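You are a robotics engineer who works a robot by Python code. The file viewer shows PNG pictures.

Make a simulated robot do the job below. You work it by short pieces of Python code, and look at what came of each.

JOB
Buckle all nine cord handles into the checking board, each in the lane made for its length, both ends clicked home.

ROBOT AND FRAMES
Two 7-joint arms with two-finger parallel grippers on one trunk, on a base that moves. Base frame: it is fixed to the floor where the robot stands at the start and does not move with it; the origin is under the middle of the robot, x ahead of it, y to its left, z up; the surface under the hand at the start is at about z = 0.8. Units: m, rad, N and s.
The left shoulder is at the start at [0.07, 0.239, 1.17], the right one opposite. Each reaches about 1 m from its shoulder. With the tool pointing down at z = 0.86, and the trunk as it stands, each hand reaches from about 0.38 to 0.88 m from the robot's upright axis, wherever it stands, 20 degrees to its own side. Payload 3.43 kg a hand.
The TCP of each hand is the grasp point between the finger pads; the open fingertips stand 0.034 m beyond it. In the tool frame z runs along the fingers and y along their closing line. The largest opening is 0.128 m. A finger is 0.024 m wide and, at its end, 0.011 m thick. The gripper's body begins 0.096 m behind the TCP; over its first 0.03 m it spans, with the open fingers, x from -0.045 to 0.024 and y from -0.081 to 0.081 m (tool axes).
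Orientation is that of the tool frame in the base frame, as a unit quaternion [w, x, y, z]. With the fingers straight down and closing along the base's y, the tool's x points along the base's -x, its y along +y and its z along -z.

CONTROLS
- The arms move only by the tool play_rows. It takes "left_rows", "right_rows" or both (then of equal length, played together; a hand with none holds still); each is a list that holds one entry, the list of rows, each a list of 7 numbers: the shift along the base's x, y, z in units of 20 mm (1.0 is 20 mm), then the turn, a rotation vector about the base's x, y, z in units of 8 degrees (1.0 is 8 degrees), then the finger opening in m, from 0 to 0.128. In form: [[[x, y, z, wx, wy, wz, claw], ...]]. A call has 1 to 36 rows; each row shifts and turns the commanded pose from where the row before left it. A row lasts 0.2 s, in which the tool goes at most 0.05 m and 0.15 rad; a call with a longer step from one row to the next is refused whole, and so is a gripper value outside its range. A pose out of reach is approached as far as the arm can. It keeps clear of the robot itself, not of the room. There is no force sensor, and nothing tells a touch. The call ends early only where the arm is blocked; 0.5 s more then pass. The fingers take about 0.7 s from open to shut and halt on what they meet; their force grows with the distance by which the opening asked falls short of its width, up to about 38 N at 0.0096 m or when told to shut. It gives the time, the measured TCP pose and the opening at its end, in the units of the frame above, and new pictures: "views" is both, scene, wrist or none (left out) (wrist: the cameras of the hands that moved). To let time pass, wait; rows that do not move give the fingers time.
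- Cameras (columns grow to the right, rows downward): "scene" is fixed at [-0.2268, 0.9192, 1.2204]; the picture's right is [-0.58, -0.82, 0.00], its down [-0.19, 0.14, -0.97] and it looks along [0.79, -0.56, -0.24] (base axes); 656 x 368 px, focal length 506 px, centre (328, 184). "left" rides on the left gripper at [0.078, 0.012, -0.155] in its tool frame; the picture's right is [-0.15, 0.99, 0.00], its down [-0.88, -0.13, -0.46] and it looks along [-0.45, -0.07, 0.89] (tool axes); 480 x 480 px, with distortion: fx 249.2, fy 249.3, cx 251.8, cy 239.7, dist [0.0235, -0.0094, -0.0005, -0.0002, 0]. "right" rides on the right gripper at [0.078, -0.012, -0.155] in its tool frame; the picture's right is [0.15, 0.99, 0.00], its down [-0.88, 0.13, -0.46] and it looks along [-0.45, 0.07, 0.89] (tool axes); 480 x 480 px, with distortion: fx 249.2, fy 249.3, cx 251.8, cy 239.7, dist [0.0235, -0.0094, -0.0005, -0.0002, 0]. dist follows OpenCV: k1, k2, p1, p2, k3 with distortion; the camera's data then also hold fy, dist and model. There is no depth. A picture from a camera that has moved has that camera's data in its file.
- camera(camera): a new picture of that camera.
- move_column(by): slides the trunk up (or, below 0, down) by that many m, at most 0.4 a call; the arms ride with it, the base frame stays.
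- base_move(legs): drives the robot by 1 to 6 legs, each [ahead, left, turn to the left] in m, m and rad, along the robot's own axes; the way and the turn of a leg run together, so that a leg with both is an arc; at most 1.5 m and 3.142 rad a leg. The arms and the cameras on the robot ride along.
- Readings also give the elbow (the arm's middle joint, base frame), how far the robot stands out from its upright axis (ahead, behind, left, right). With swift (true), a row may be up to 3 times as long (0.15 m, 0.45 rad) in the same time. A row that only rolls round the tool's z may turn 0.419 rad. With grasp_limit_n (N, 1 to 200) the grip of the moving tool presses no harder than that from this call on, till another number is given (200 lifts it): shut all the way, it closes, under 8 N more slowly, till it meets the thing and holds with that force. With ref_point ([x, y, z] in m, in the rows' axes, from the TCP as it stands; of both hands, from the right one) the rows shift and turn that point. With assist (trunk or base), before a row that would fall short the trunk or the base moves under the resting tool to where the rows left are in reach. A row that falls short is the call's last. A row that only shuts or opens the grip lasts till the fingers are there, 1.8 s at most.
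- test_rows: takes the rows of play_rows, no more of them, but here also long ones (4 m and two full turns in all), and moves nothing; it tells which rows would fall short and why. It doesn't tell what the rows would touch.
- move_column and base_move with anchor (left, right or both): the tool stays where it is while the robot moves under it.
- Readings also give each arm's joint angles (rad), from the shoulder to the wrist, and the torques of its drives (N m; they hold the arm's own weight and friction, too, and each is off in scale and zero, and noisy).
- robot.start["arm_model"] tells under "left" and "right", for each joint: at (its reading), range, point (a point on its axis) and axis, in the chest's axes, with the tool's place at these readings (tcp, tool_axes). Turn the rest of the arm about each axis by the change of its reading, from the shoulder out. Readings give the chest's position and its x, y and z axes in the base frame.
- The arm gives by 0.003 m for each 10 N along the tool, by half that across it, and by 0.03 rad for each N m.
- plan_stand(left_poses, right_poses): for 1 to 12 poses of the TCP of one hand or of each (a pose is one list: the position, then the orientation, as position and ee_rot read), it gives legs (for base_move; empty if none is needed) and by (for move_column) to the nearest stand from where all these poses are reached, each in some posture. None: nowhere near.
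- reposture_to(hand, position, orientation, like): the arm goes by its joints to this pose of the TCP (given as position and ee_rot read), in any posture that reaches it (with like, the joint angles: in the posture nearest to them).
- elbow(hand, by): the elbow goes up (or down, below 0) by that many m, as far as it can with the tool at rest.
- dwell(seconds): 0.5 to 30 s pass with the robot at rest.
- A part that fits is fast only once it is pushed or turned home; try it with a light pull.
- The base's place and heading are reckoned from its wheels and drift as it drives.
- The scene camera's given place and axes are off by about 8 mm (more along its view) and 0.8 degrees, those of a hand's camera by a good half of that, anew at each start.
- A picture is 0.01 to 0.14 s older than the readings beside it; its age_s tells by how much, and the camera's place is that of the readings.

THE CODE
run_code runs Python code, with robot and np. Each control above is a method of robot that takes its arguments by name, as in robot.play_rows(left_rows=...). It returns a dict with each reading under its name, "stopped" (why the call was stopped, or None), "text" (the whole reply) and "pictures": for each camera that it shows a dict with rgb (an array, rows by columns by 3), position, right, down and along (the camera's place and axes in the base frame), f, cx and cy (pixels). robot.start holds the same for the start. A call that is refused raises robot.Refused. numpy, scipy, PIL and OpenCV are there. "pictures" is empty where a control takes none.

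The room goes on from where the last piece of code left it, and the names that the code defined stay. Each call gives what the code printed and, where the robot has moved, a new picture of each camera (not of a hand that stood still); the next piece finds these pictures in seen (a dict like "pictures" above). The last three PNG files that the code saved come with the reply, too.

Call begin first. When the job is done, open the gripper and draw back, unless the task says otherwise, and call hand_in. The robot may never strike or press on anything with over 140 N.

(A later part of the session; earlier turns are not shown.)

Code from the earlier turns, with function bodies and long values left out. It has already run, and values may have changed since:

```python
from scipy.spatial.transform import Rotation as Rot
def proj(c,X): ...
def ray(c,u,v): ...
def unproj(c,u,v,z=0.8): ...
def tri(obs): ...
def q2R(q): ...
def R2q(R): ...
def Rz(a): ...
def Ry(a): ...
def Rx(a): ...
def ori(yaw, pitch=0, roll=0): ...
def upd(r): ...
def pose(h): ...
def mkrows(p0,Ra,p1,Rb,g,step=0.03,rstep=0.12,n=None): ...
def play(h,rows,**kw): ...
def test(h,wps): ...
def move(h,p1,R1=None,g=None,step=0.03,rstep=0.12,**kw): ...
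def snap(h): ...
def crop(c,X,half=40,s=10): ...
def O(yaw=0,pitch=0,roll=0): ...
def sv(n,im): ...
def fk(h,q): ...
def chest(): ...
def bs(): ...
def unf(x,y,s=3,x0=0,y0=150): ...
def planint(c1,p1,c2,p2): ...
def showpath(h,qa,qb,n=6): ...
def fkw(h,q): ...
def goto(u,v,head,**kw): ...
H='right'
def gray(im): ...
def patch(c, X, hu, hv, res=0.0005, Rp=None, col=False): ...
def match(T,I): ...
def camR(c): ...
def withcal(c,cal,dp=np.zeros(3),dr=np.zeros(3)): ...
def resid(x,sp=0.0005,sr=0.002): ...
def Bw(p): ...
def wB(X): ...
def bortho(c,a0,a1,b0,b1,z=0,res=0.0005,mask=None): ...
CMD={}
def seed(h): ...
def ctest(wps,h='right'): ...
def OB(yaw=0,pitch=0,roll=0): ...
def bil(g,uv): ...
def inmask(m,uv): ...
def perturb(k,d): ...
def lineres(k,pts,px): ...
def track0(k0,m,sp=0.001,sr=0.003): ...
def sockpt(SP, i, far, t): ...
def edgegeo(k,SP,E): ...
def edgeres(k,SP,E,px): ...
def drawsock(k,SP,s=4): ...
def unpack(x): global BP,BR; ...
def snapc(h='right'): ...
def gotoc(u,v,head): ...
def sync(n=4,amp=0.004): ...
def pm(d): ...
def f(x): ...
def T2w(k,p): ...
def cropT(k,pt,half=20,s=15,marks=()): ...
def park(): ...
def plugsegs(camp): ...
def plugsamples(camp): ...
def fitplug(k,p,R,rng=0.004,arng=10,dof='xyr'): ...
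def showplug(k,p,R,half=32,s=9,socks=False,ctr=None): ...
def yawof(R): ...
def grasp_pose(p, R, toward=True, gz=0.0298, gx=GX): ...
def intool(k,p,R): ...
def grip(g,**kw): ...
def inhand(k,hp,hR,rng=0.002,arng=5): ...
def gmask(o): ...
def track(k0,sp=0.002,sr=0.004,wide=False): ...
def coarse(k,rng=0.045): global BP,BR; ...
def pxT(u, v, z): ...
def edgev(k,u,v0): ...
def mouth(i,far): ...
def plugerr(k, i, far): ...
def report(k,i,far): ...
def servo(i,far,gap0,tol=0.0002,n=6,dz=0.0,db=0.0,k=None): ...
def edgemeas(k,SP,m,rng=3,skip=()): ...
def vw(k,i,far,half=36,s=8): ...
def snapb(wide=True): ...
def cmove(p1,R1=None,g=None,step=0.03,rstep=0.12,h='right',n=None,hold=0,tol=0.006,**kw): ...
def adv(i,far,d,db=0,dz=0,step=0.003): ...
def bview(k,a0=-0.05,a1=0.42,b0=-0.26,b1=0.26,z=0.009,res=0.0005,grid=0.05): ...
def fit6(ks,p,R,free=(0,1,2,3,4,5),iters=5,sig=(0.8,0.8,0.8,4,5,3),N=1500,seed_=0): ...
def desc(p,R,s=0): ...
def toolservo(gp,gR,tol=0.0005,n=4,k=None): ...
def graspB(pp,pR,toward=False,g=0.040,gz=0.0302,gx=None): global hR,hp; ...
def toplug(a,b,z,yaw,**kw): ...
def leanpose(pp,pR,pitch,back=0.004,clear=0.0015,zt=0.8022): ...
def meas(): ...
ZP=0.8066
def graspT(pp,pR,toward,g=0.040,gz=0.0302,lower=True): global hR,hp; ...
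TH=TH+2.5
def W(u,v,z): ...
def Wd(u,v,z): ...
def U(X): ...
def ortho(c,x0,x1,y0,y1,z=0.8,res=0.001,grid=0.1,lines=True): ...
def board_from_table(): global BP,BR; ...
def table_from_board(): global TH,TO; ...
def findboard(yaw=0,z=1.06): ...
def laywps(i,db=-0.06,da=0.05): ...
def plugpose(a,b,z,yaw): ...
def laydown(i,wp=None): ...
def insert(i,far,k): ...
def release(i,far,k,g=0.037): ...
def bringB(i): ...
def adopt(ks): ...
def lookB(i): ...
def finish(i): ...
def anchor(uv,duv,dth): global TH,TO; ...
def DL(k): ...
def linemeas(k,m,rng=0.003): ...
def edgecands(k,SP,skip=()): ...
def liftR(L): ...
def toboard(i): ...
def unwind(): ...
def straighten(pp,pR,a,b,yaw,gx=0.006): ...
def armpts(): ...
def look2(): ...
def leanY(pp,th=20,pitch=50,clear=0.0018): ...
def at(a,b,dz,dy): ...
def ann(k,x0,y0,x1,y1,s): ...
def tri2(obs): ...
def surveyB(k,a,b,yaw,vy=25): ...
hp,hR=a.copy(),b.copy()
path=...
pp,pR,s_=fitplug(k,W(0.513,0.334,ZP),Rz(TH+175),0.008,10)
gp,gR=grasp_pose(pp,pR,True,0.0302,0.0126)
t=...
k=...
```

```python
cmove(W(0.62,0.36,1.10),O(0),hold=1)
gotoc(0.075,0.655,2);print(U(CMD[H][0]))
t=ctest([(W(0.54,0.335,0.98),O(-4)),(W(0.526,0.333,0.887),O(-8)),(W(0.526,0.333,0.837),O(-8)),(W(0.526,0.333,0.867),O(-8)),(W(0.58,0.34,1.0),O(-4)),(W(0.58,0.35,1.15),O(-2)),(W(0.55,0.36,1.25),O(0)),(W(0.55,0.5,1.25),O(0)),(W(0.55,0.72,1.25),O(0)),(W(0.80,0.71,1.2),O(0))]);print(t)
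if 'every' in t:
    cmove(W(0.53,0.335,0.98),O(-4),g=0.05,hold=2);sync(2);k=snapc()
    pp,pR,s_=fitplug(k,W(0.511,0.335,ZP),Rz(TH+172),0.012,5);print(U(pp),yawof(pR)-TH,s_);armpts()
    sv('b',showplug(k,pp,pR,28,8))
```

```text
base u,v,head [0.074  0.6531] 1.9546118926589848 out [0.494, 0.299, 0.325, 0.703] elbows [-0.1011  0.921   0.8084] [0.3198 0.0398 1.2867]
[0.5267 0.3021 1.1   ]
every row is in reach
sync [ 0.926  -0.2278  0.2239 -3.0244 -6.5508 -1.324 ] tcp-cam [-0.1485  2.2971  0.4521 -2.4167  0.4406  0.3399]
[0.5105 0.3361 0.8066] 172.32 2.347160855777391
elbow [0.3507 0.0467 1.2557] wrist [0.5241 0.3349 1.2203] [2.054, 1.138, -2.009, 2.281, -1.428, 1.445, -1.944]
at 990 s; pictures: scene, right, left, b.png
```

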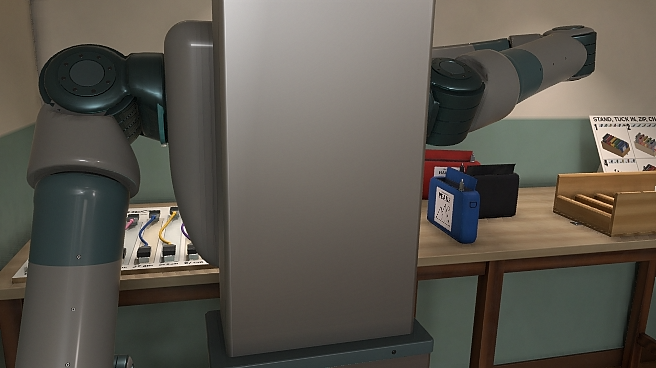

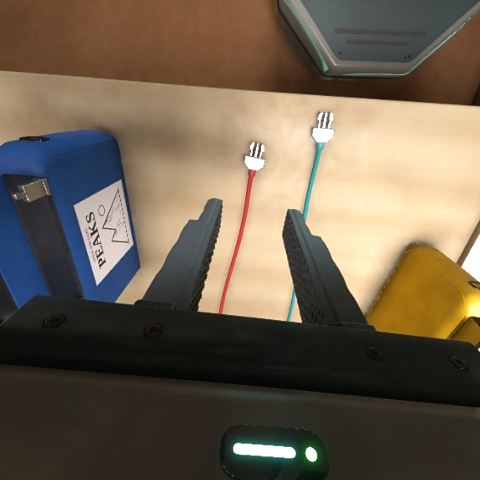

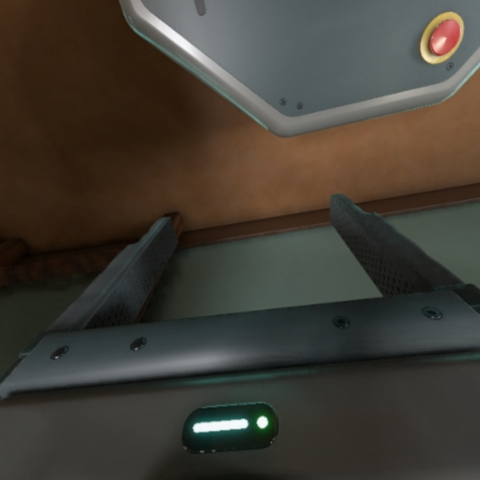

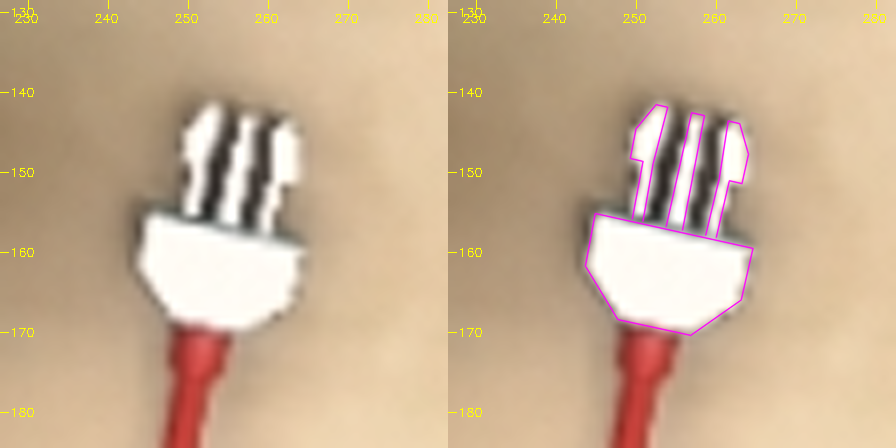

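```python
k=graspT(pp,pR,True);hp[1]=0.00045;print(hp,k['open']);armpts()
```

```text
before [12.3585 -0.4002 30.2932] off [-0.4001  0.8365 -0.5882] [0.5632 0.6166 0.636 ]
opening 0.0249
in hand [12.3151  0.4619 30.2911] len check at [0.5097 0.3371 0.8066]
[0.0123 0.0004 0.0303] 0.0249
elbow [0.3729 0.0517 1.1969] wrist [0.5152 0.3339 1.0765] [1.773, 1.117, -2.14, 2.279, -1.77, 1.218, -1.791]
at 996 s; pictures: scene, right, a.png
```

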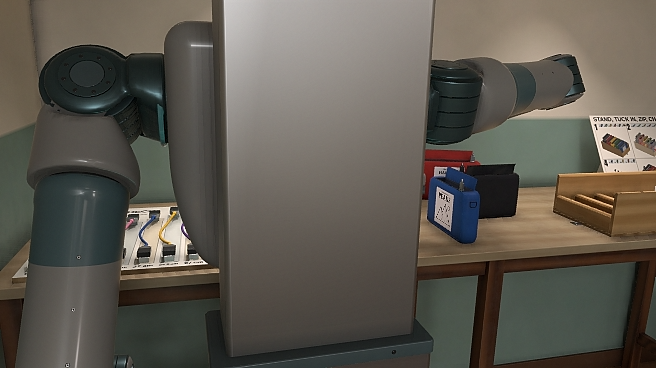

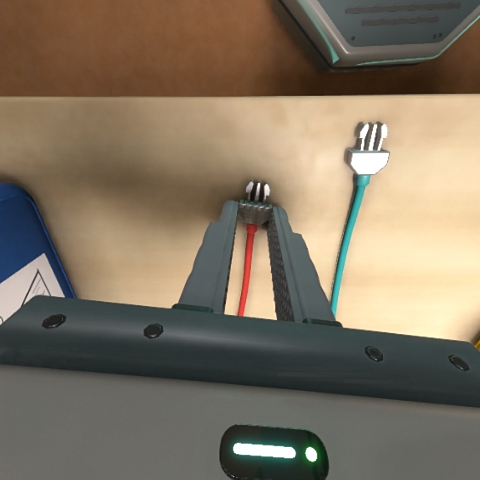

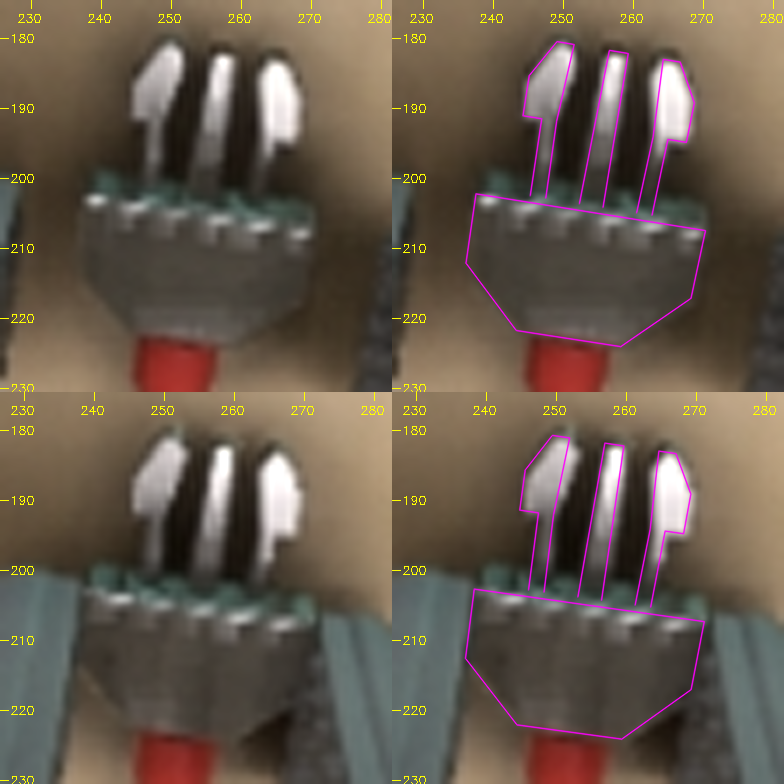

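```python
p=U(CMD[H][0])
path=[(W(p[0]+0.005,p[1],0.87),CMD[H][1]),(W(0.58,0.33,1.0),O(-5)),(W(0.59,0.33,1.15),O(-2)),(W(0.54,0.35,1.28),O(0)),(W(0.52,0.5,1.28),O(0)),(W(0.52,0.73,1.28),O(0)),(W(0.66,0.74,1.23),O(0))]
t=ctest(path);print(t)
if 'every' in t:
    for j,(q,R) in enumerate(path):
        cmove(q,R,step=0.011 if j<2 else 0.008,hold=3 if j in(3,6) else 0)
        if j==3:upd(robot.dwell(seconds=3))
    upd(robot.dwell(seconds=3))
    k=findboard();sv('b',bview(k,-0.04,0.42,-0.25,0.25,z=0.016,res=0.001,grid=0.05))
    a,b,im=inhand(k,hp,hR);print(a*1e3,hp*1e3,np.degrees(Rot.from_matrix(b@hR.T).as_rotvec()));sv('a',im)
```

```text
every row is in reach
coarse (np.float64(-111.94878298772804), array([-0.0005, -0.0005,  0.    ]), np.float64(0.0))
lag [-1.  -1.1  0.4] [-1.4 -3.5  0.6] | 406/172 med 0.11/0.10 sd [0.74 0.48 0.36]
board [0.5116 0.8941 0.8126] 0.6155768839058737
lag [0.3 0.1 0.1] [-1.6 -3.1  0.2] | 358/167 med 0.12/0.09 sd [0.76 0.51 0.41]
board [0.5114 0.8941 0.8124] 0.6019837576513609
base u,v,head [0.0737 0.652 ] 2.0026281350076225 out [0.639, 0.299, 0.327, 0.307] elbows [-0.0998  0.9188  0.8098] [0.4871 0.4464 1.4346]
[12.0351  0.57   30.2911] [12.3151  0.45   30.2911] [-0.    0.   -0.36]
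at 1032 s; pictures: scene, right, b.png, a.png
```

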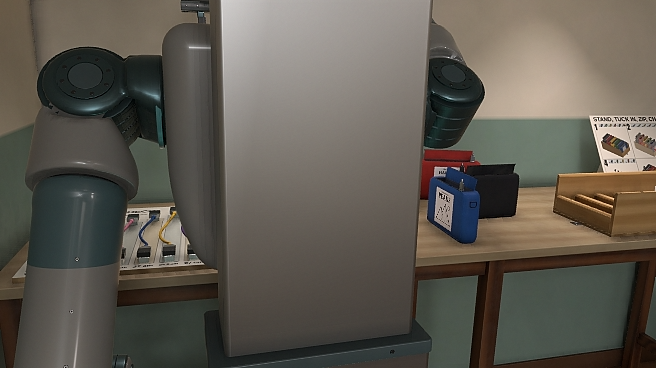

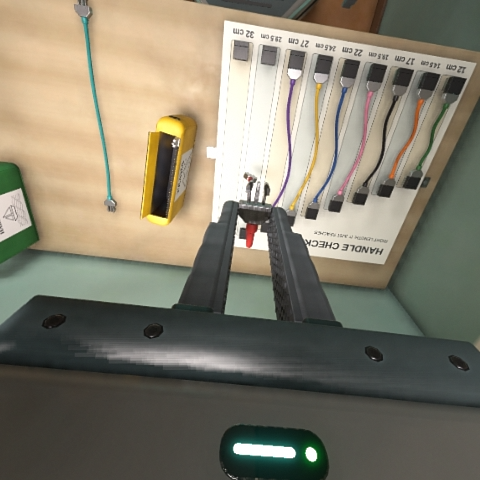

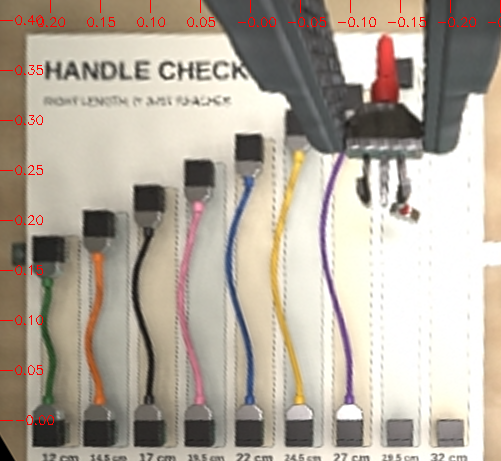

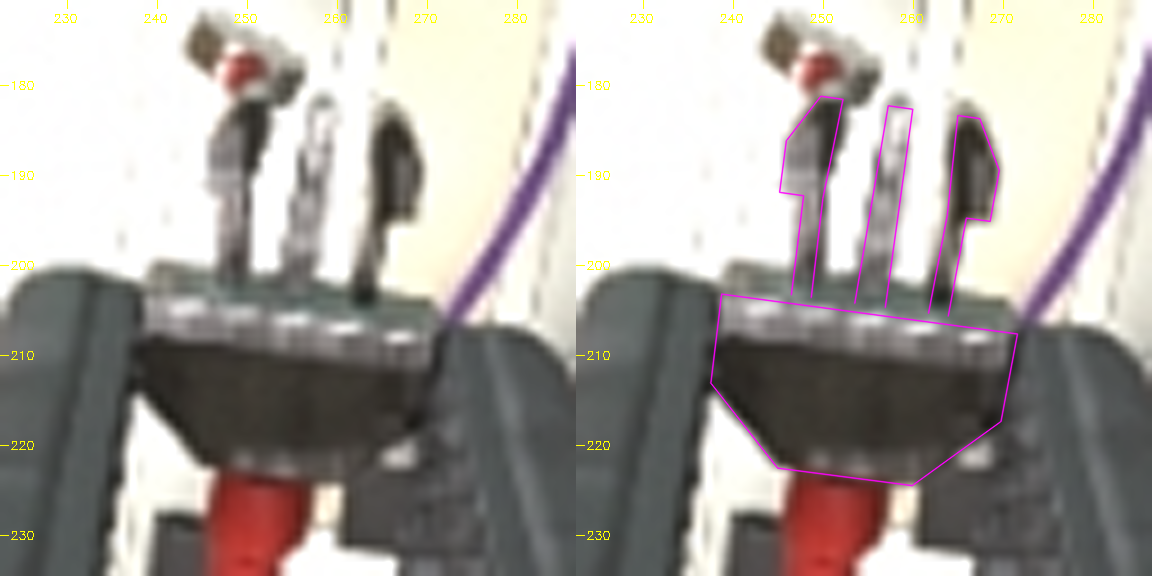

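```python
wp=laywps(7,db=-0.042,da=0.042);print(np.round(wp,3))
t=ctest([plugpose(*w,180) for w in wp]);print(t)
if 'every' in t:
    toplug(*wp[0],180,step=0.005,hold=3);upd(robot.dwell(seconds=8))
    k=laydown(7,wp)
```

```text
[[ 0.27  -0.192  0.345]
 [ 0.27  -0.192  0.313]
 [ 0.137 -0.179  0.271]
 [ 0.051 -0.165  0.195]
 [ 0.004 -0.152  0.095]
 [-0.012 -0.15   0.036]
 [ 0.021 -0.15   0.034]
 [ 0.021 -0.15   0.018]]
every row is in reach
every row is in reach
gap 22.89 tip db -4.07 dz -0.69  rot [-0.07 -0.03 -0.1 ] | lag [ 1.9 -3.9 -0.7] [-1.2 -0.6 -1.8] | 104/33 med 0.06/0.14 sd [0.13 0.06 0.11]
gap 20.10 tip db -0.18 dz 0.14  rot [-0.13  0.02 -0.11] | lag [ 2.  -4.1 -0.6] [-2.3  0.3 -1.8] | 106/35 med 0.06/0.17 sd [0.14 0.06 0.12]
[1.948, -0.045, -2.19, 1.868, -1.323, 0.883, -1.412]
at 1065 s; pictures: scene, right, b.png, a.png
```

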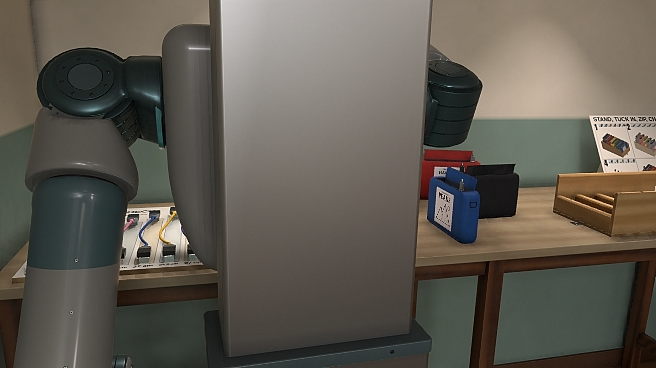

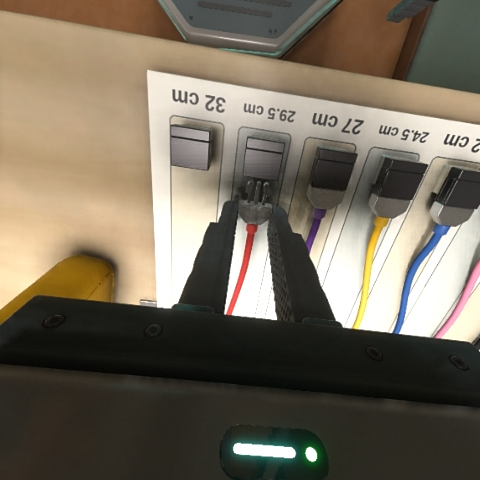

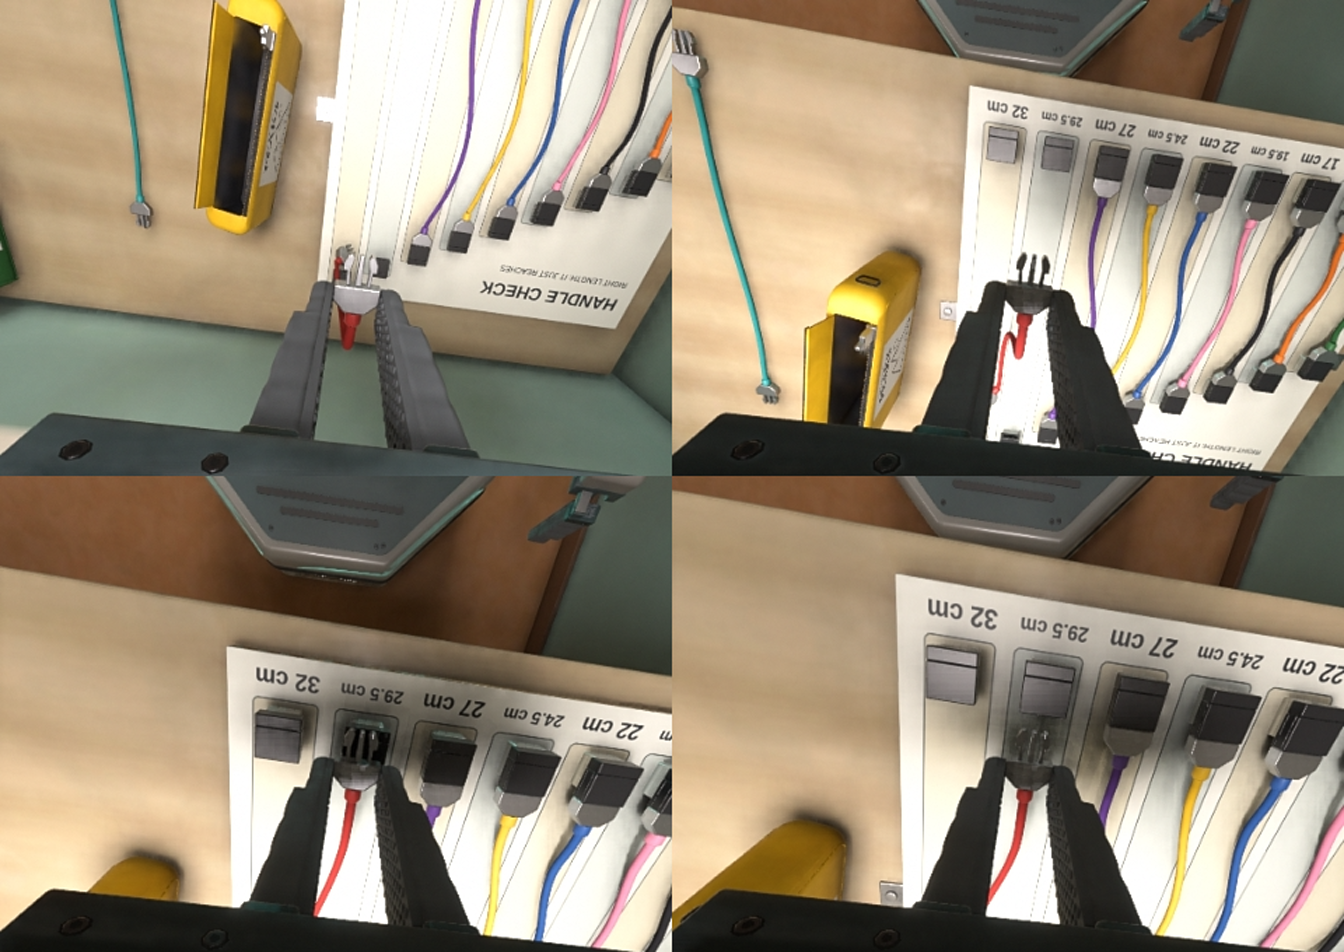

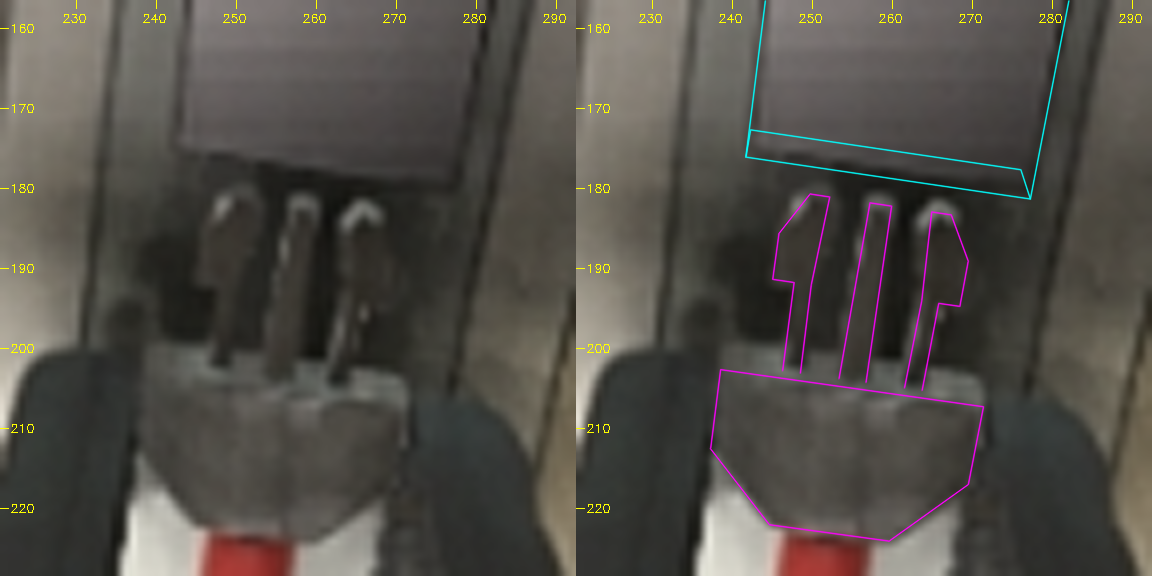

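```python
k,ok=insert(7,0,k)
if ok:
    release(7,0,k)
    cmove(Bw([0.06,-0.15,0.27]),OB(0),g=0.06,hold=1)
    gotoc(0.15,0.64,6)
    cmove(Bw([0.13,-0.15,0.27]),OB(0),g=0.128,hold=2);sync(2);k=findboard();sv('c',bview(k,-0.04,0.42,-0.25,0.25,z=0.016,res=0.001,grid=0.05))
    cmove(Bw([0.29,-0.17,0.15]),OB(-10),g=0.08,hold=2);k=snapb();print(k['info'])
    sv('b',bview(k,0.18,0.42,-0.32,-0.07,res=0.0004,grid=0.02))
```

```text
gap 13.69 tip db 0.20 dz 0.23  rot [-0.11 -0.15 -0.18] | lag [ 0.5 -3.7 -0.4] [-1.9 -2.6 -3.2] | 96/36 med 0.08/0.14 sd [0.14 0.07 0.13]
   torq [25.29, 2.97, 8.9, -2.96, -0.02, 0.12, -0.02] 0.0249
gap 10.75 tip db 0.46 dz 0.02  rot [-0.12 -0.37 -0.27] | lag [ 2.4 -3.5 -0.5] [-2.1 -6.5 -4.7] | 96/37 med 0.08/0.16 sd [0.14 0.07 0.13]
   torq [23.99, 0.88, 8.74, -0.96, 0.74, -0.28, 0.07] 0.0249
gap 4.86 tip db 0.50 dz 0.03  rot [-0.28 -0.64 -0.2 ] | lag [ 3.4 -3.4 -0.4] [ -4.8 -11.2  -3.5] | 87/35 med 0.08/0.09 sd [0.13 0.07 0.12]
   torq [23.45, -0.34, 9.98, -0.33, 1.01, -1.02, 0.06] 0.0249
gap 3.23 tip db 0.48 dz -0.02  rot [-0.17 -1.05 -0.28] | lag [ 6.6 -3.5 -0.2] [ -2.9 -18.3  -4.8] | 86/34 med 0.07/0.09 sd [0.15 0.07 0.12]
   torq [21.98, -0.94, 11.16, 3.1, 2.37, -1.05, 0.16] 0.0249
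gap 0.31 tip db 0.49 dz -0.08  rot [-0.25 -1.05 -0.24] | lag [ 7.6 -3.4 -0.3] [ -4.3 -18.4  -4.2] | 84/39 med 0.09/0.10 sd [0.1  0.07 0.12]
   torq [20.13, -1.69, 10.68, 2.23, 2.38, -1.27, -0.17] 0.0249
gap 0.26 tip db 0.47 dz -0.15  rot [-0.16 -1.42 -0.2 ] | lag [10.4 -3.5 -0.2] [ -2.9 -24.7  -3.5] | 86/40 med 0.07/0.13 sd [0.1  0.07 0.12]
   torq [18.63, -3.84, 10.58, 6.56, 3.5, -1.8, 0.18] 0.0249
gap -1.63 tip db 0.49 dz 0.11  rot [-0.25  0.5  -0.03] | lag [-4.4 -3.3 -0.9] [-4.4  8.7 -0.6] | 80/34 med 0.08/0.09 sd [0.15 0.07 0.12]
   torq [28.66, 5.45, 7.55, -7.46, -1.84, 0.06, 0.02] 0.0249
pull test True gap change -1.8946031463405482 lag -6.3768921108370265
base u,v,head [0.1463 0.6397] 5.841445362384137 out [0.548, 0.299, 0.327, 0.315] elbows [-0.0378  0.8959  0.8073] [0.5971 0.4439 1.4097]
sync [-0.7394  0.88    0.3257 -6.0265  3.2251 -0.1366] tcp-cam [-0.254  -0.4997  0.1541  0.7577 -0.7686 -0.2774]
coarse (np.float64(-118.0785235568928), array([-0.005 , -0.0005,  0.    ]), np.float64(0.0))
lag [-0.7 -1.4  0.9] [-1.1 -0.6  2.4] | 463/168 med 0.08/0.11 sd [0.29 0.17 0.16]
board [0.5071 0.8946 0.8121] 0.5105193581393337
lag [-0. -0.  0.] [-1.  -0.7 -0. ] | 463/168 med 0.08/0.11 sd [0.29 0.17 0.16]
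board [0.5071 0.8946 0.8121] 0.5119207399218411
base u,v,head [0.1508 0.6377] 5.979524622462295 out [0.55, 0.299, 0.327, 0.332] elbows [-0.0339  0.8934  0.8073] [0.6021 0.4241 1.4104]
lag [ 0.2  0.1 -0.2] [ 1.7  2.  -1.9] | 216/66 med 0.10/0.13 sd [0.28 0.17 0.17]
at 1083 s; pictures: scene, right, left, a.png, c.png, b.png
```

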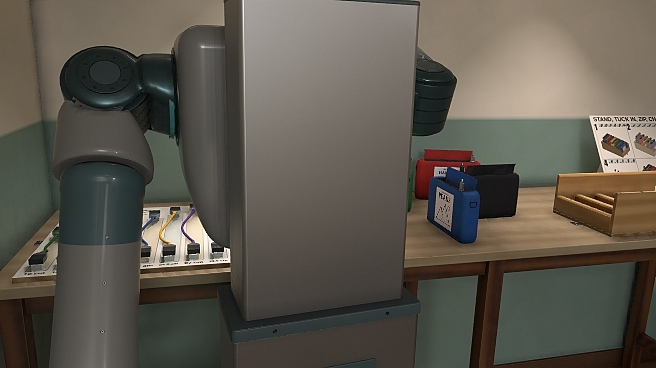

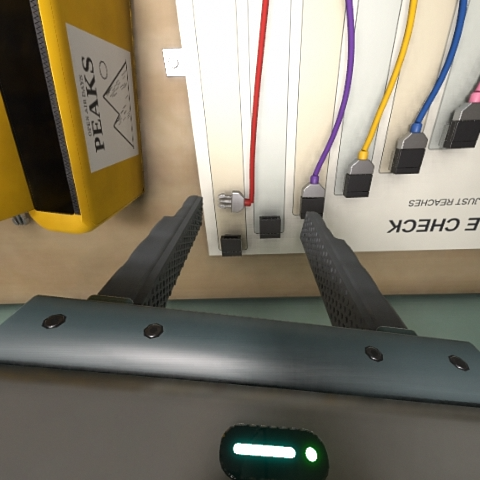

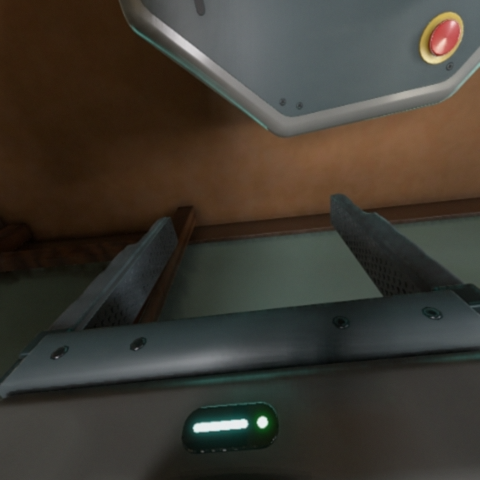

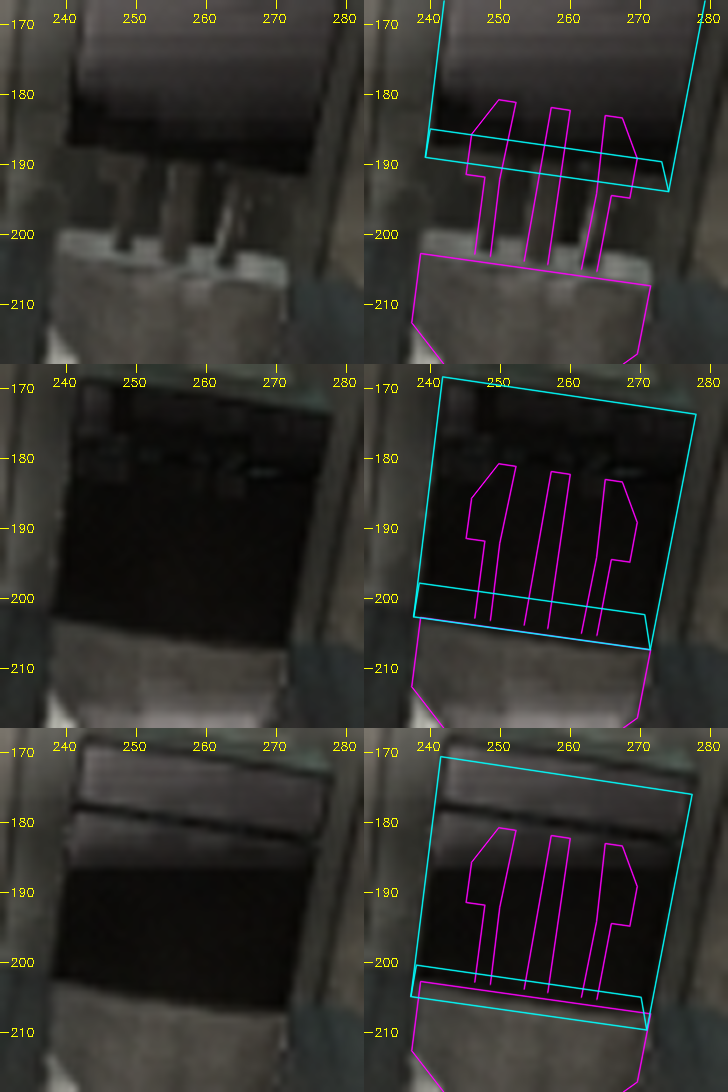

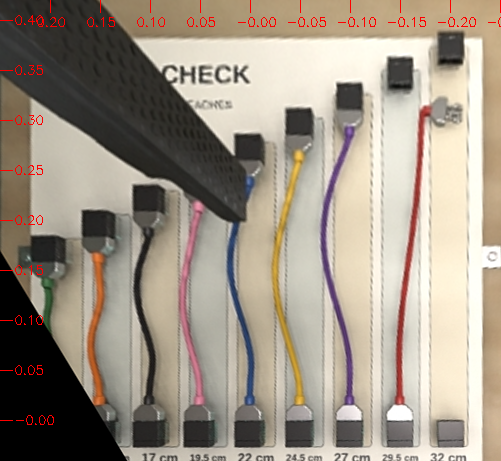

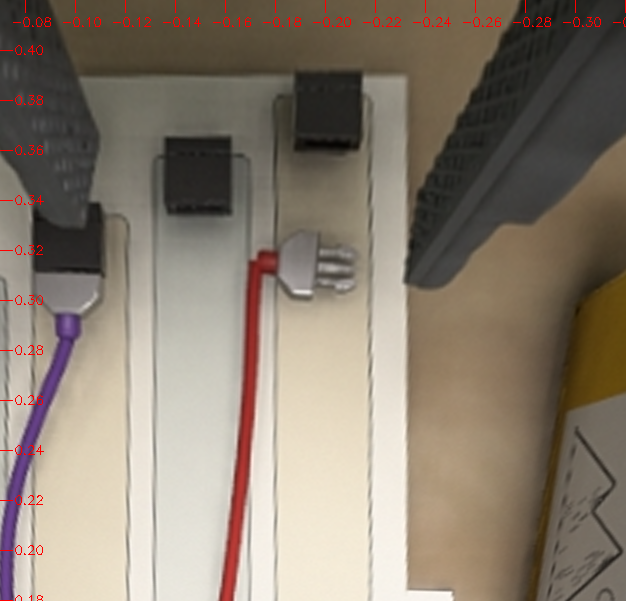

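```python
print(ctest([(Bw([0.33,-0.205,0.088]),OB(-35,38)),(Bw([0.314,-0.19,0.075]),OB(-97)),(Bw([0.314,-0.19,0.035]),OB(-97)),(Bw([0.316,-0.2,0.038]),OB(-20))]))
pp,pR,flat=surveyB(k,0.3125,-0.196,-97,vy=-35);print(flat)
```

```text
every row is in reach
board [0.5105 0.8927 0.8123] 0.7590233303950988
plug [ 314.4 -196.     4.6] yaw -94.3 pitch(nose down) 0.0 roll 0.0 score 1.56
plug [ 314.6 -196.     4.9] yaw -94.9 pitch(nose down) 1.8 roll 1.4 score 1.75
board [0.511  0.8926 0.8117] 0.6725527906546063
plug [ 314.6 -196.2    4.6] yaw -95.5 pitch(nose down) 0.0 roll 0.0 score 2.07
True
at 1088 s; pictures: scene, right, c.png
```

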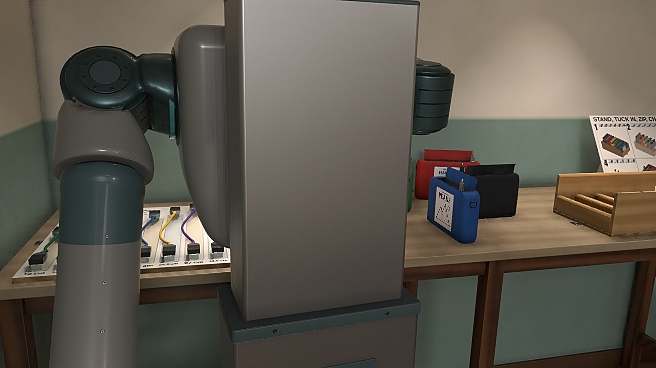

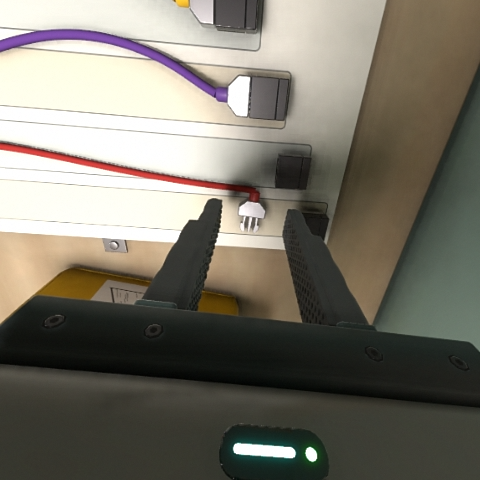

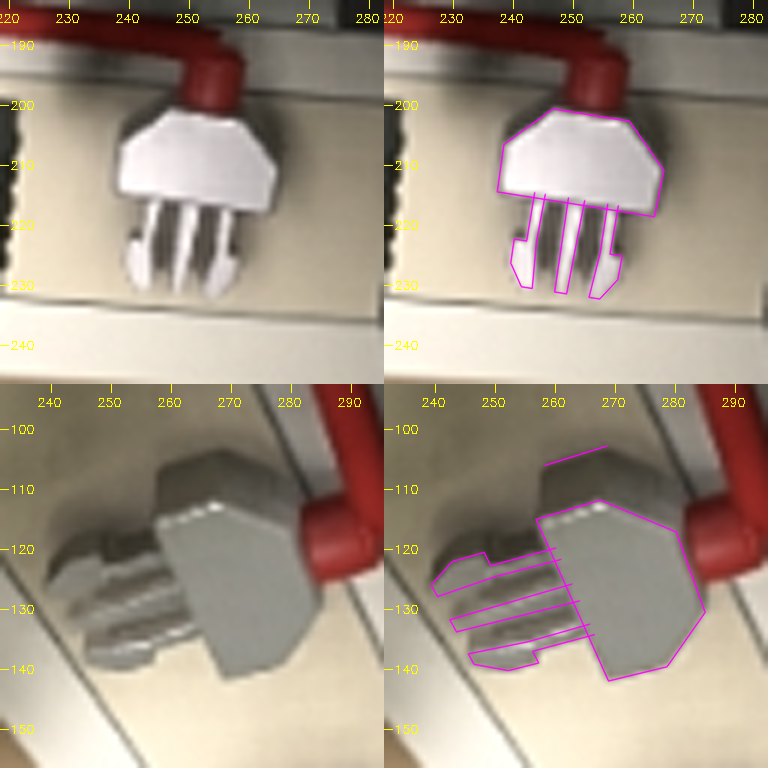

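```python
k,pp,pR=straighten(pp,pR,0.318,-0.202,-20,gx=0.003)
sv('b',bview(k,0.18,0.42,-0.32,-0.07,res=0.0004,grid=0.02))
```

```text
plug [ 314.  -196.3    4.6] yaw -93.7 pitch(nose down) 0.0 roll 0.0 score 1.80
tool err [0.31 1.01 2.8 ] [-0.16  0.13  0.16] lag [-0.1 -0.1 -0.7] [ 2.5  0.  -0.9] | 134/26 med 0.13/0.30 sd [0.13 0.07 0.15]
tool err [ 0.24 -0.    0.02] [ 0.28 -0.2   0.14] lag [-0.3 -0.1 -0.7] [-3.8  2.3 -2.7] | 137/25 med 0.14/0.15 sd [0.14 0.07 0.14]
opening 0.025
plug [ 313.5 -196.3    4.6] yaw -94.5 pitch(nose down) 0.0 roll 0.0 score 1.50
in hand [-2.9484  0.3698 30.3167] [-0.1208  0.3698  0.7159] 0.025
plug [ 321.7 -205.8    4.6] yaw -31.0 pitch(nose down) 0.0 roll 0.0 score 1.36
at 1100 s; pictures: scene, right, d.png, a.png, b.png
```

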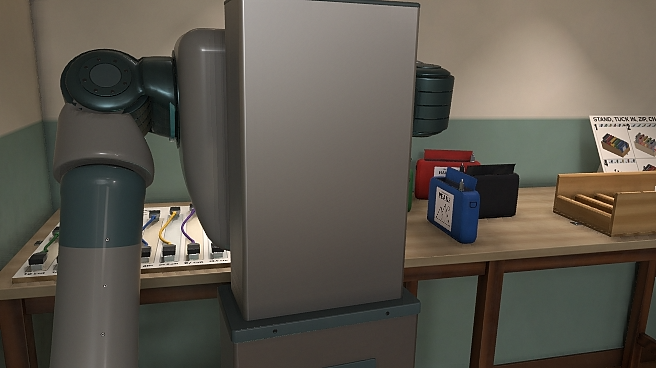

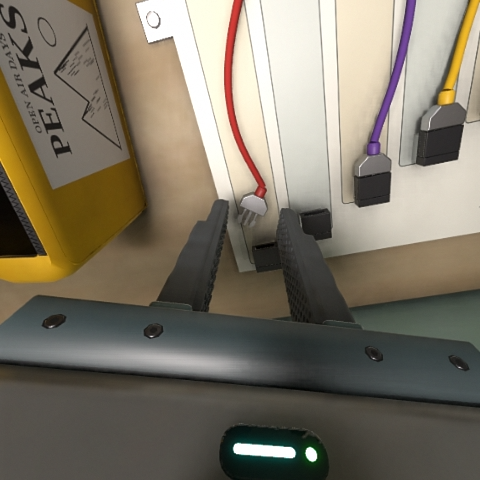

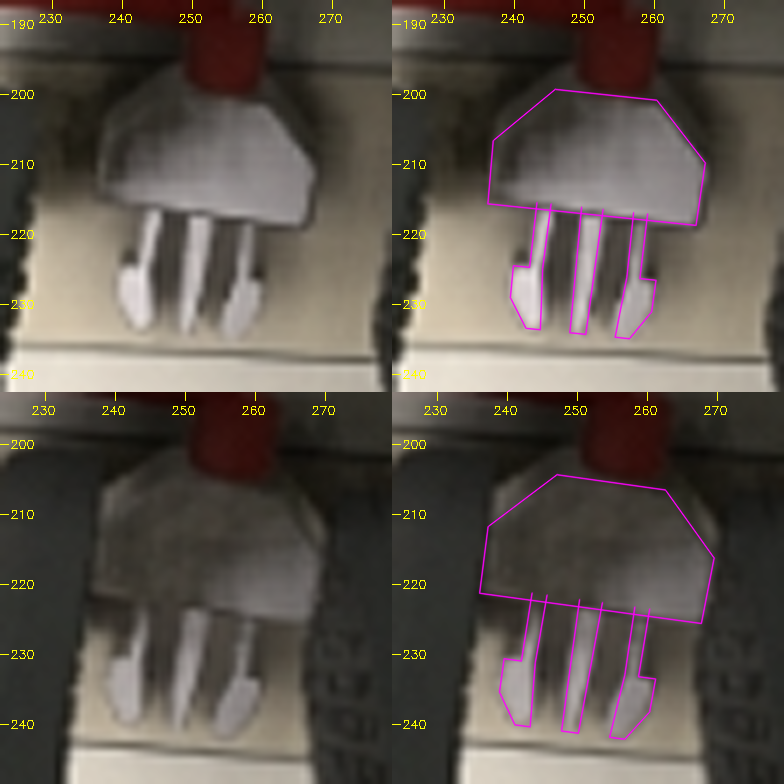

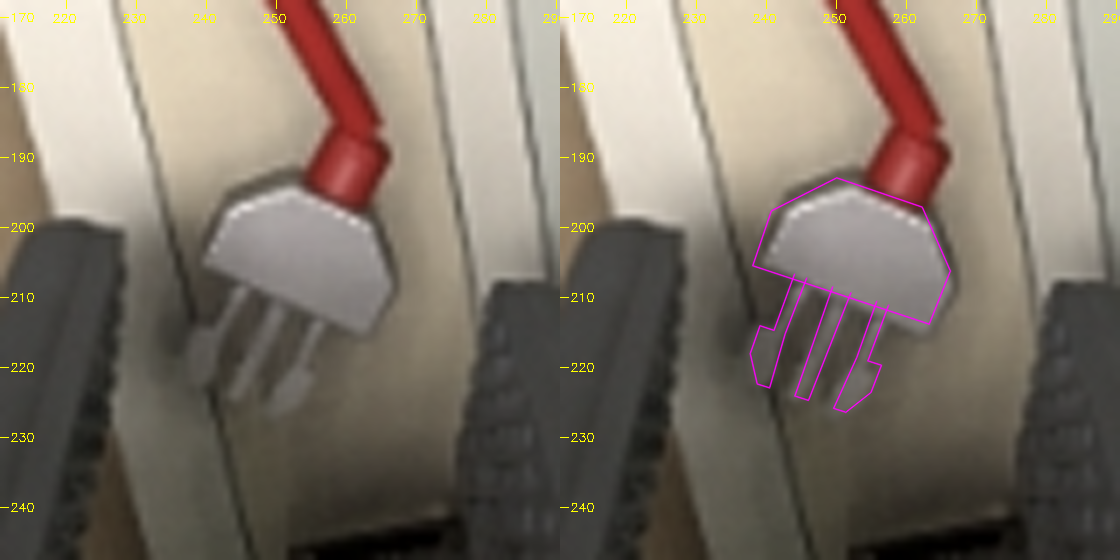

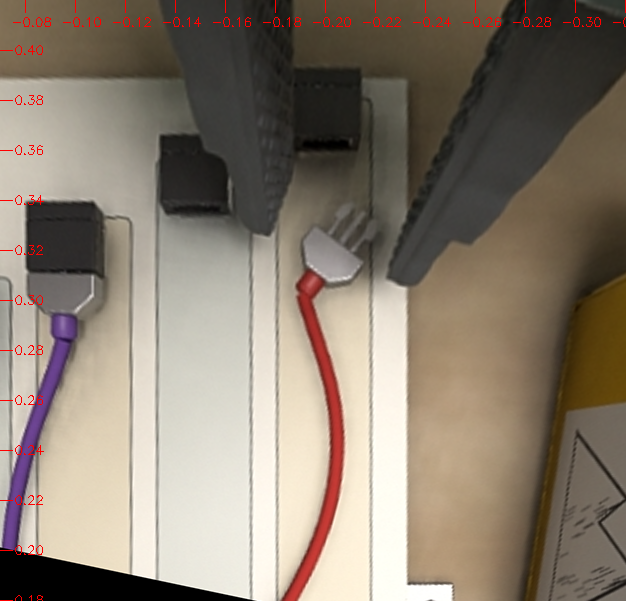

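```python
k=snapb();pp,pR,s_=fitplug(k,pp,pR@Rz(-8),0.002,6);desc(pp,pR,s_);sv('c',showplug(k,pp,pR,32,8))
k=graspB(pp,pR,g=0.037);hp[1]=0.00045
def recheck(k):
    global hp,hR
    a,b,im=inhand(k,hp,hR);e=np.degrees(Rot.from_matrix(b@hR.T).as_rotvec());print('in hand now',a*1e3,hp*1e3,e)
    if abs(e[2])>1.3:hp,hR=a.copy(),b.copy();return True
    return False
if 0.023<k['open']<0.0265:
    k=bringB(7)
    if k is not None and recheck(k):k=servo(7,1,0.020,n=5,tol=0.0003);sv('b',vw(k,7,1))
```

```text
plug [ 322.7 -205.6    4.6] yaw -36.3 pitch(nose down) 0.0 roll 0.0 score 1.63
plug [ 322.7 -205.9    4.6] yaw -35.3 pitch(nose down) 0.0 roll 0.0 score 1.64
tool err [-1.11 -0.89  1.44] [ 0.09 -0.14  0.12] lag [ 0.5 -1.8 -0.7] [ 2.   0.5 -2.2] | 109/34 med 0.12/0.12 sd [0.12 0.06 0.13]
tool err [-0.23 -0.37  0.77] [ 0.06 -0.18  0.08] lag [ 0.2 -1.5 -1.3] [-1.   4.4 -3.9] | 107/32 med 0.13/0.08 sd [0.12 0.06 0.13]
opening 0.0249
plug [ 323.9 -206.3    4.6] yaw -36.8 pitch(nose down) 0.0 roll 0.0 score 1.63
in hand [-14.1055   0.4882  29.2134] [0.2627 0.0471 1.4627] 0.0249
every row is in reach
gap 23.69 tip db -0.92 dz -0.82  rot [ 0.16  0.1  -0.1 ] | lag [-0.6 -0.9 -0.8] [ 2.7  1.7 -1.7] | 143/31 med 0.10/0.07 sd [0.14 0.06 0.1 ]
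gap 20.45 tip db -0.51 dz 0.12  rot [ 0.18  0.12 -0.11] | lag [-1.  -1.5 -0.6] [ 5.9  3.9 -3.5] | 143/31 med 0.10/0.08 sd [0.15 0.07 0.1 ]
gap 19.52 tip db 0.03 dz 0.20  rot [ 0.01 -0.31 -0.09] | lag [-0.7 -1.4 -0.6] [ 6.  -1.5 -5. ] | 142/31 med 0.10/0.06 sd [0.14 0.07 0.1 ]
[1.623, 0.094, -1.869, 1.264, -1.436, 1.306, -1.901]
in hand now [-13.9855   0.33    29.2133] [-14.1055   0.45    29.2134] [ 0.0011 -0.      1.32  ]
gap 19.63 tip db -0.48 dz 0.20  rot [ 0.01 -0.31 -1.41] | lag [-0.7 -1.4 -0.6] [ 6.  -1.5 -5. ] | 142/31 med 0.10/0.06 sd [0.14 0.07 0.1 ]
gap 19.96 tip db 0.35 dz 0.10  rot [-0.   -0.25  0.11] | lag [-0.8 -1.1 -0.7] [ 6.  -5.8 -3.1] | 141/30 med 0.10/0.06 sd [0.14 0.07 0.1 ]
at 1112 s; pictures: scene, right, c.png, a.png, b.png
```

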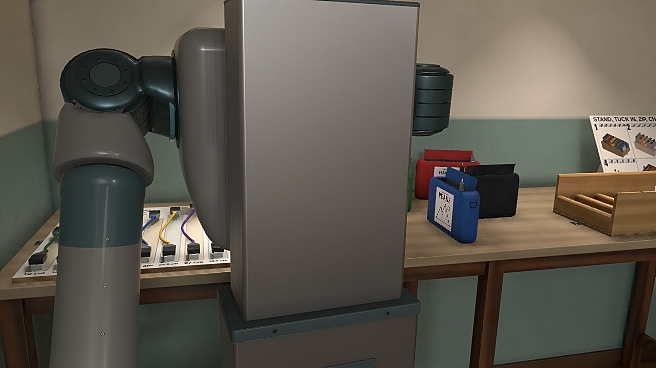

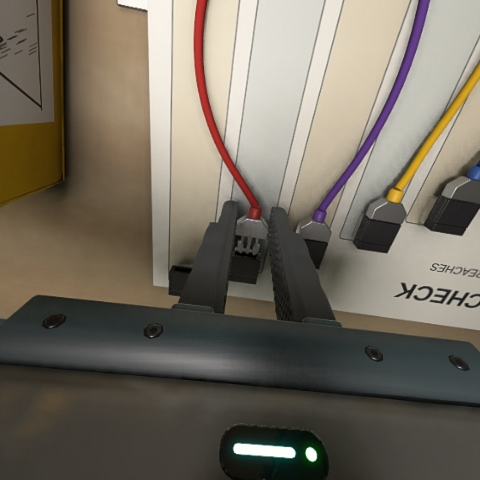

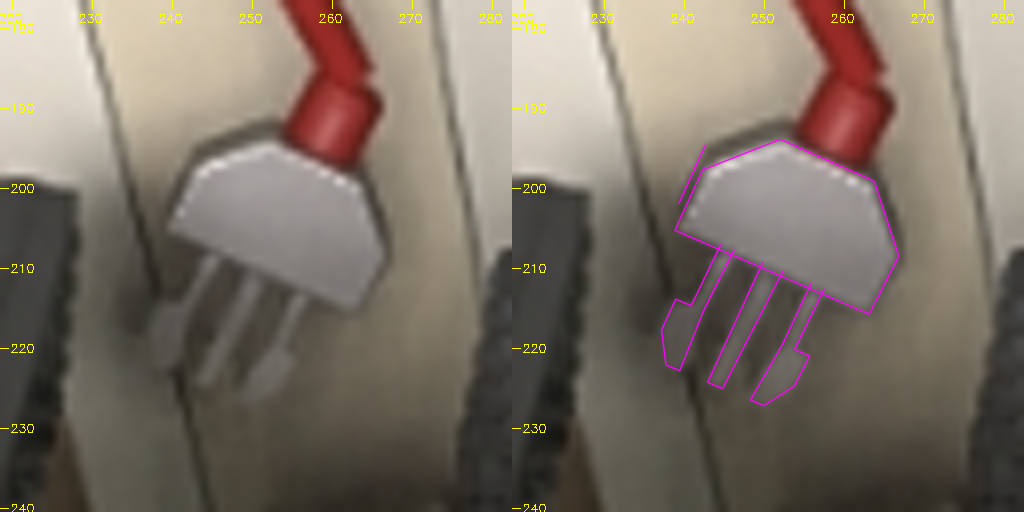

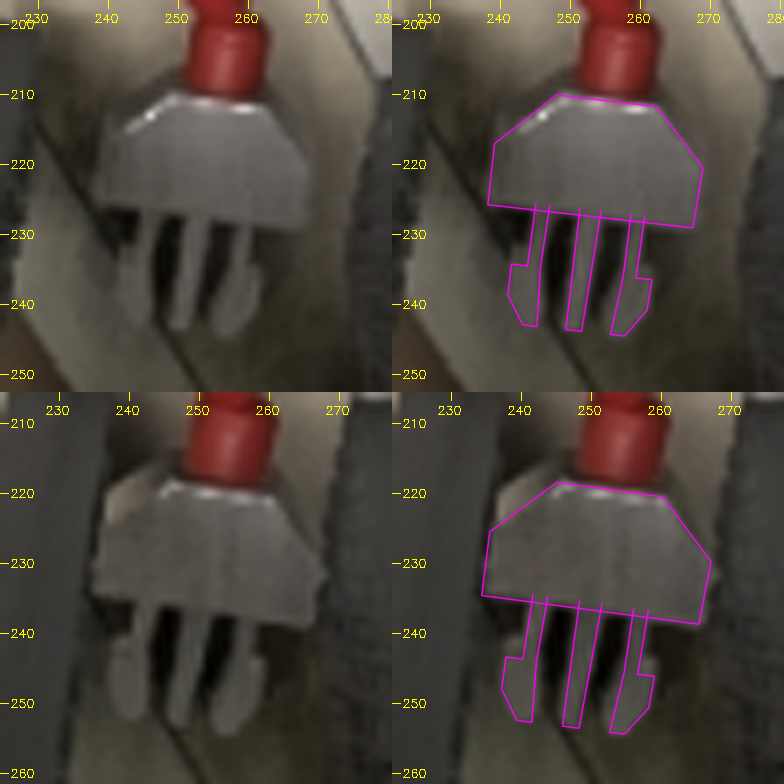

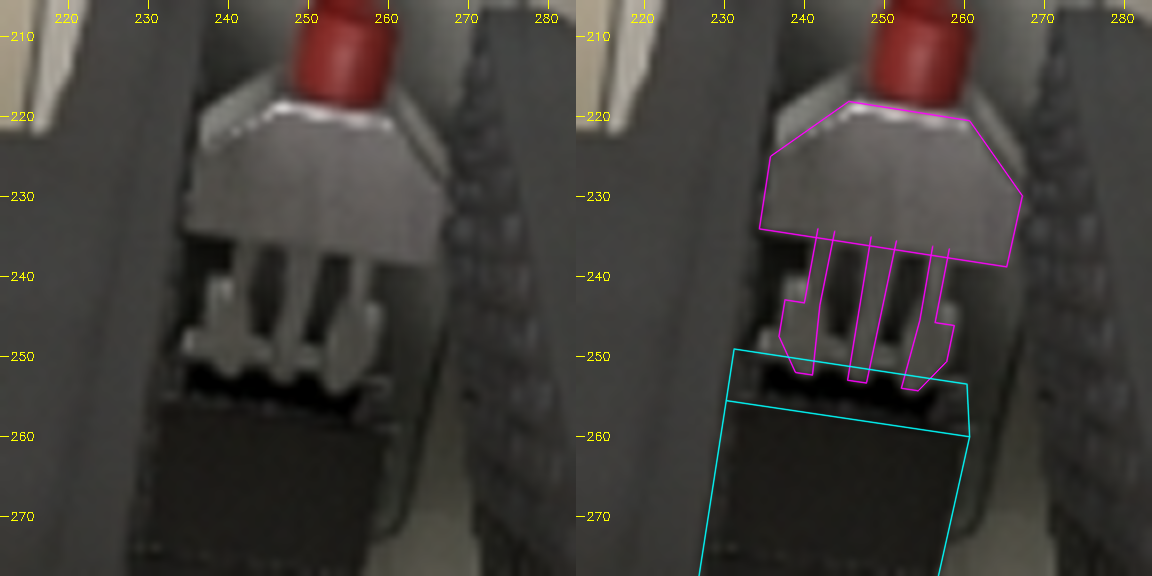

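```python
k,ok=insert(7,1,k)
if ok:
    release(7,1,k);finish(7)
```

```text
gap 15.18 tip db -0.19 dz -0.09  rot [-0.02 -0.23  0.11] | lag [-1.  -1.7 -0.8] [ 5.7 -5.3 -3.2] | 136/30 med 0.11/0.06 sd [0.14 0.07 0.1 ]
   torq [31.46, -1.44, 9.18, -3.05, 0.05, 0.09, -0.1] 0.0249
gap 11.63 tip db 0.16 dz -0.45  rot [-0.13  0.3   0.17] | lag [-2.2 -1.3 -0.9] [ 3.8  3.9 -2.1] | 136/32 med 0.10/0.06 sd [0.13 0.07 0.1 ]
   torq [33.21, 0.19, 9.11, -4.06, -1.21, -0.8, -0.02] 0.0249
gap 6.28 tip db -0.03 dz -0.45  rot [-0.14  0.54  0.24] | lag [-3.7 -1.5 -0.8] [ 3.5  8.1 -0.9] | 130/28 med 0.10/0.09 sd [0.14 0.07 0.11]
   torq [33.48, 0.93, 8.35, -5.86, -1.92, -0.97, -0.06] 0.0249
gap 4.70 tip db 0.13 dz -0.49  rot [-0.25  1.06  0.24] | lag [-6.8 -1.3 -0.5] [ 1.6 17.2 -0.9] | 129/28 med 0.10/0.10 sd [0.14 0.07 0.11]
   torq [35.48, 3.21, 9.45, -8.35, -3.36, -1.91, -0.07] 0.0249
gap 0.53 tip db 0.31 dz -0.51  rot [-0.23  1.02  0.23] | lag [-6.7 -1.1 -0.6] [ 2.  16.4 -1.1] | 120/30 med 0.10/0.08 sd [0.13 0.07 0.12]
   torq [36.66, 2.33, 9.44, -8.36, -3.33, -2.01, 0.05] 0.0249
gap 0.28 tip db 0.23 dz -0.73  rot [-0.31  1.49  0.17] | lag [-9.2 -1.1 -0.5] [ 0.5 24.6 -2.2] | 124/31 med 0.10/0.08 sd [0.13 0.07 0.12]
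   torq [38.36, 4.72, 8.86, -10.47, -4.96, -3.07, -0.06] 0.0249
gap 0.31 tip db 0.22 dz -0.58  rot [ 0.04 -0.37  0.15] | lag [ 3.7 -1.3 -1.4] [ 6.7 -7.8 -2.4] | 119/31 med 0.11/0.08 sd [0.13 0.07 0.11]
   torq [31.72, -2.18, 9.42, 1.28, 1.62, 1.15, 0.1] 0.0249
pull test True gap change 0.031989430778256445 lag -4.518199543814208
board [0.5112 0.8945 0.8132] 0.6192237144522039
at 1124 s; pictures: scene, right, a.png, b.png
```

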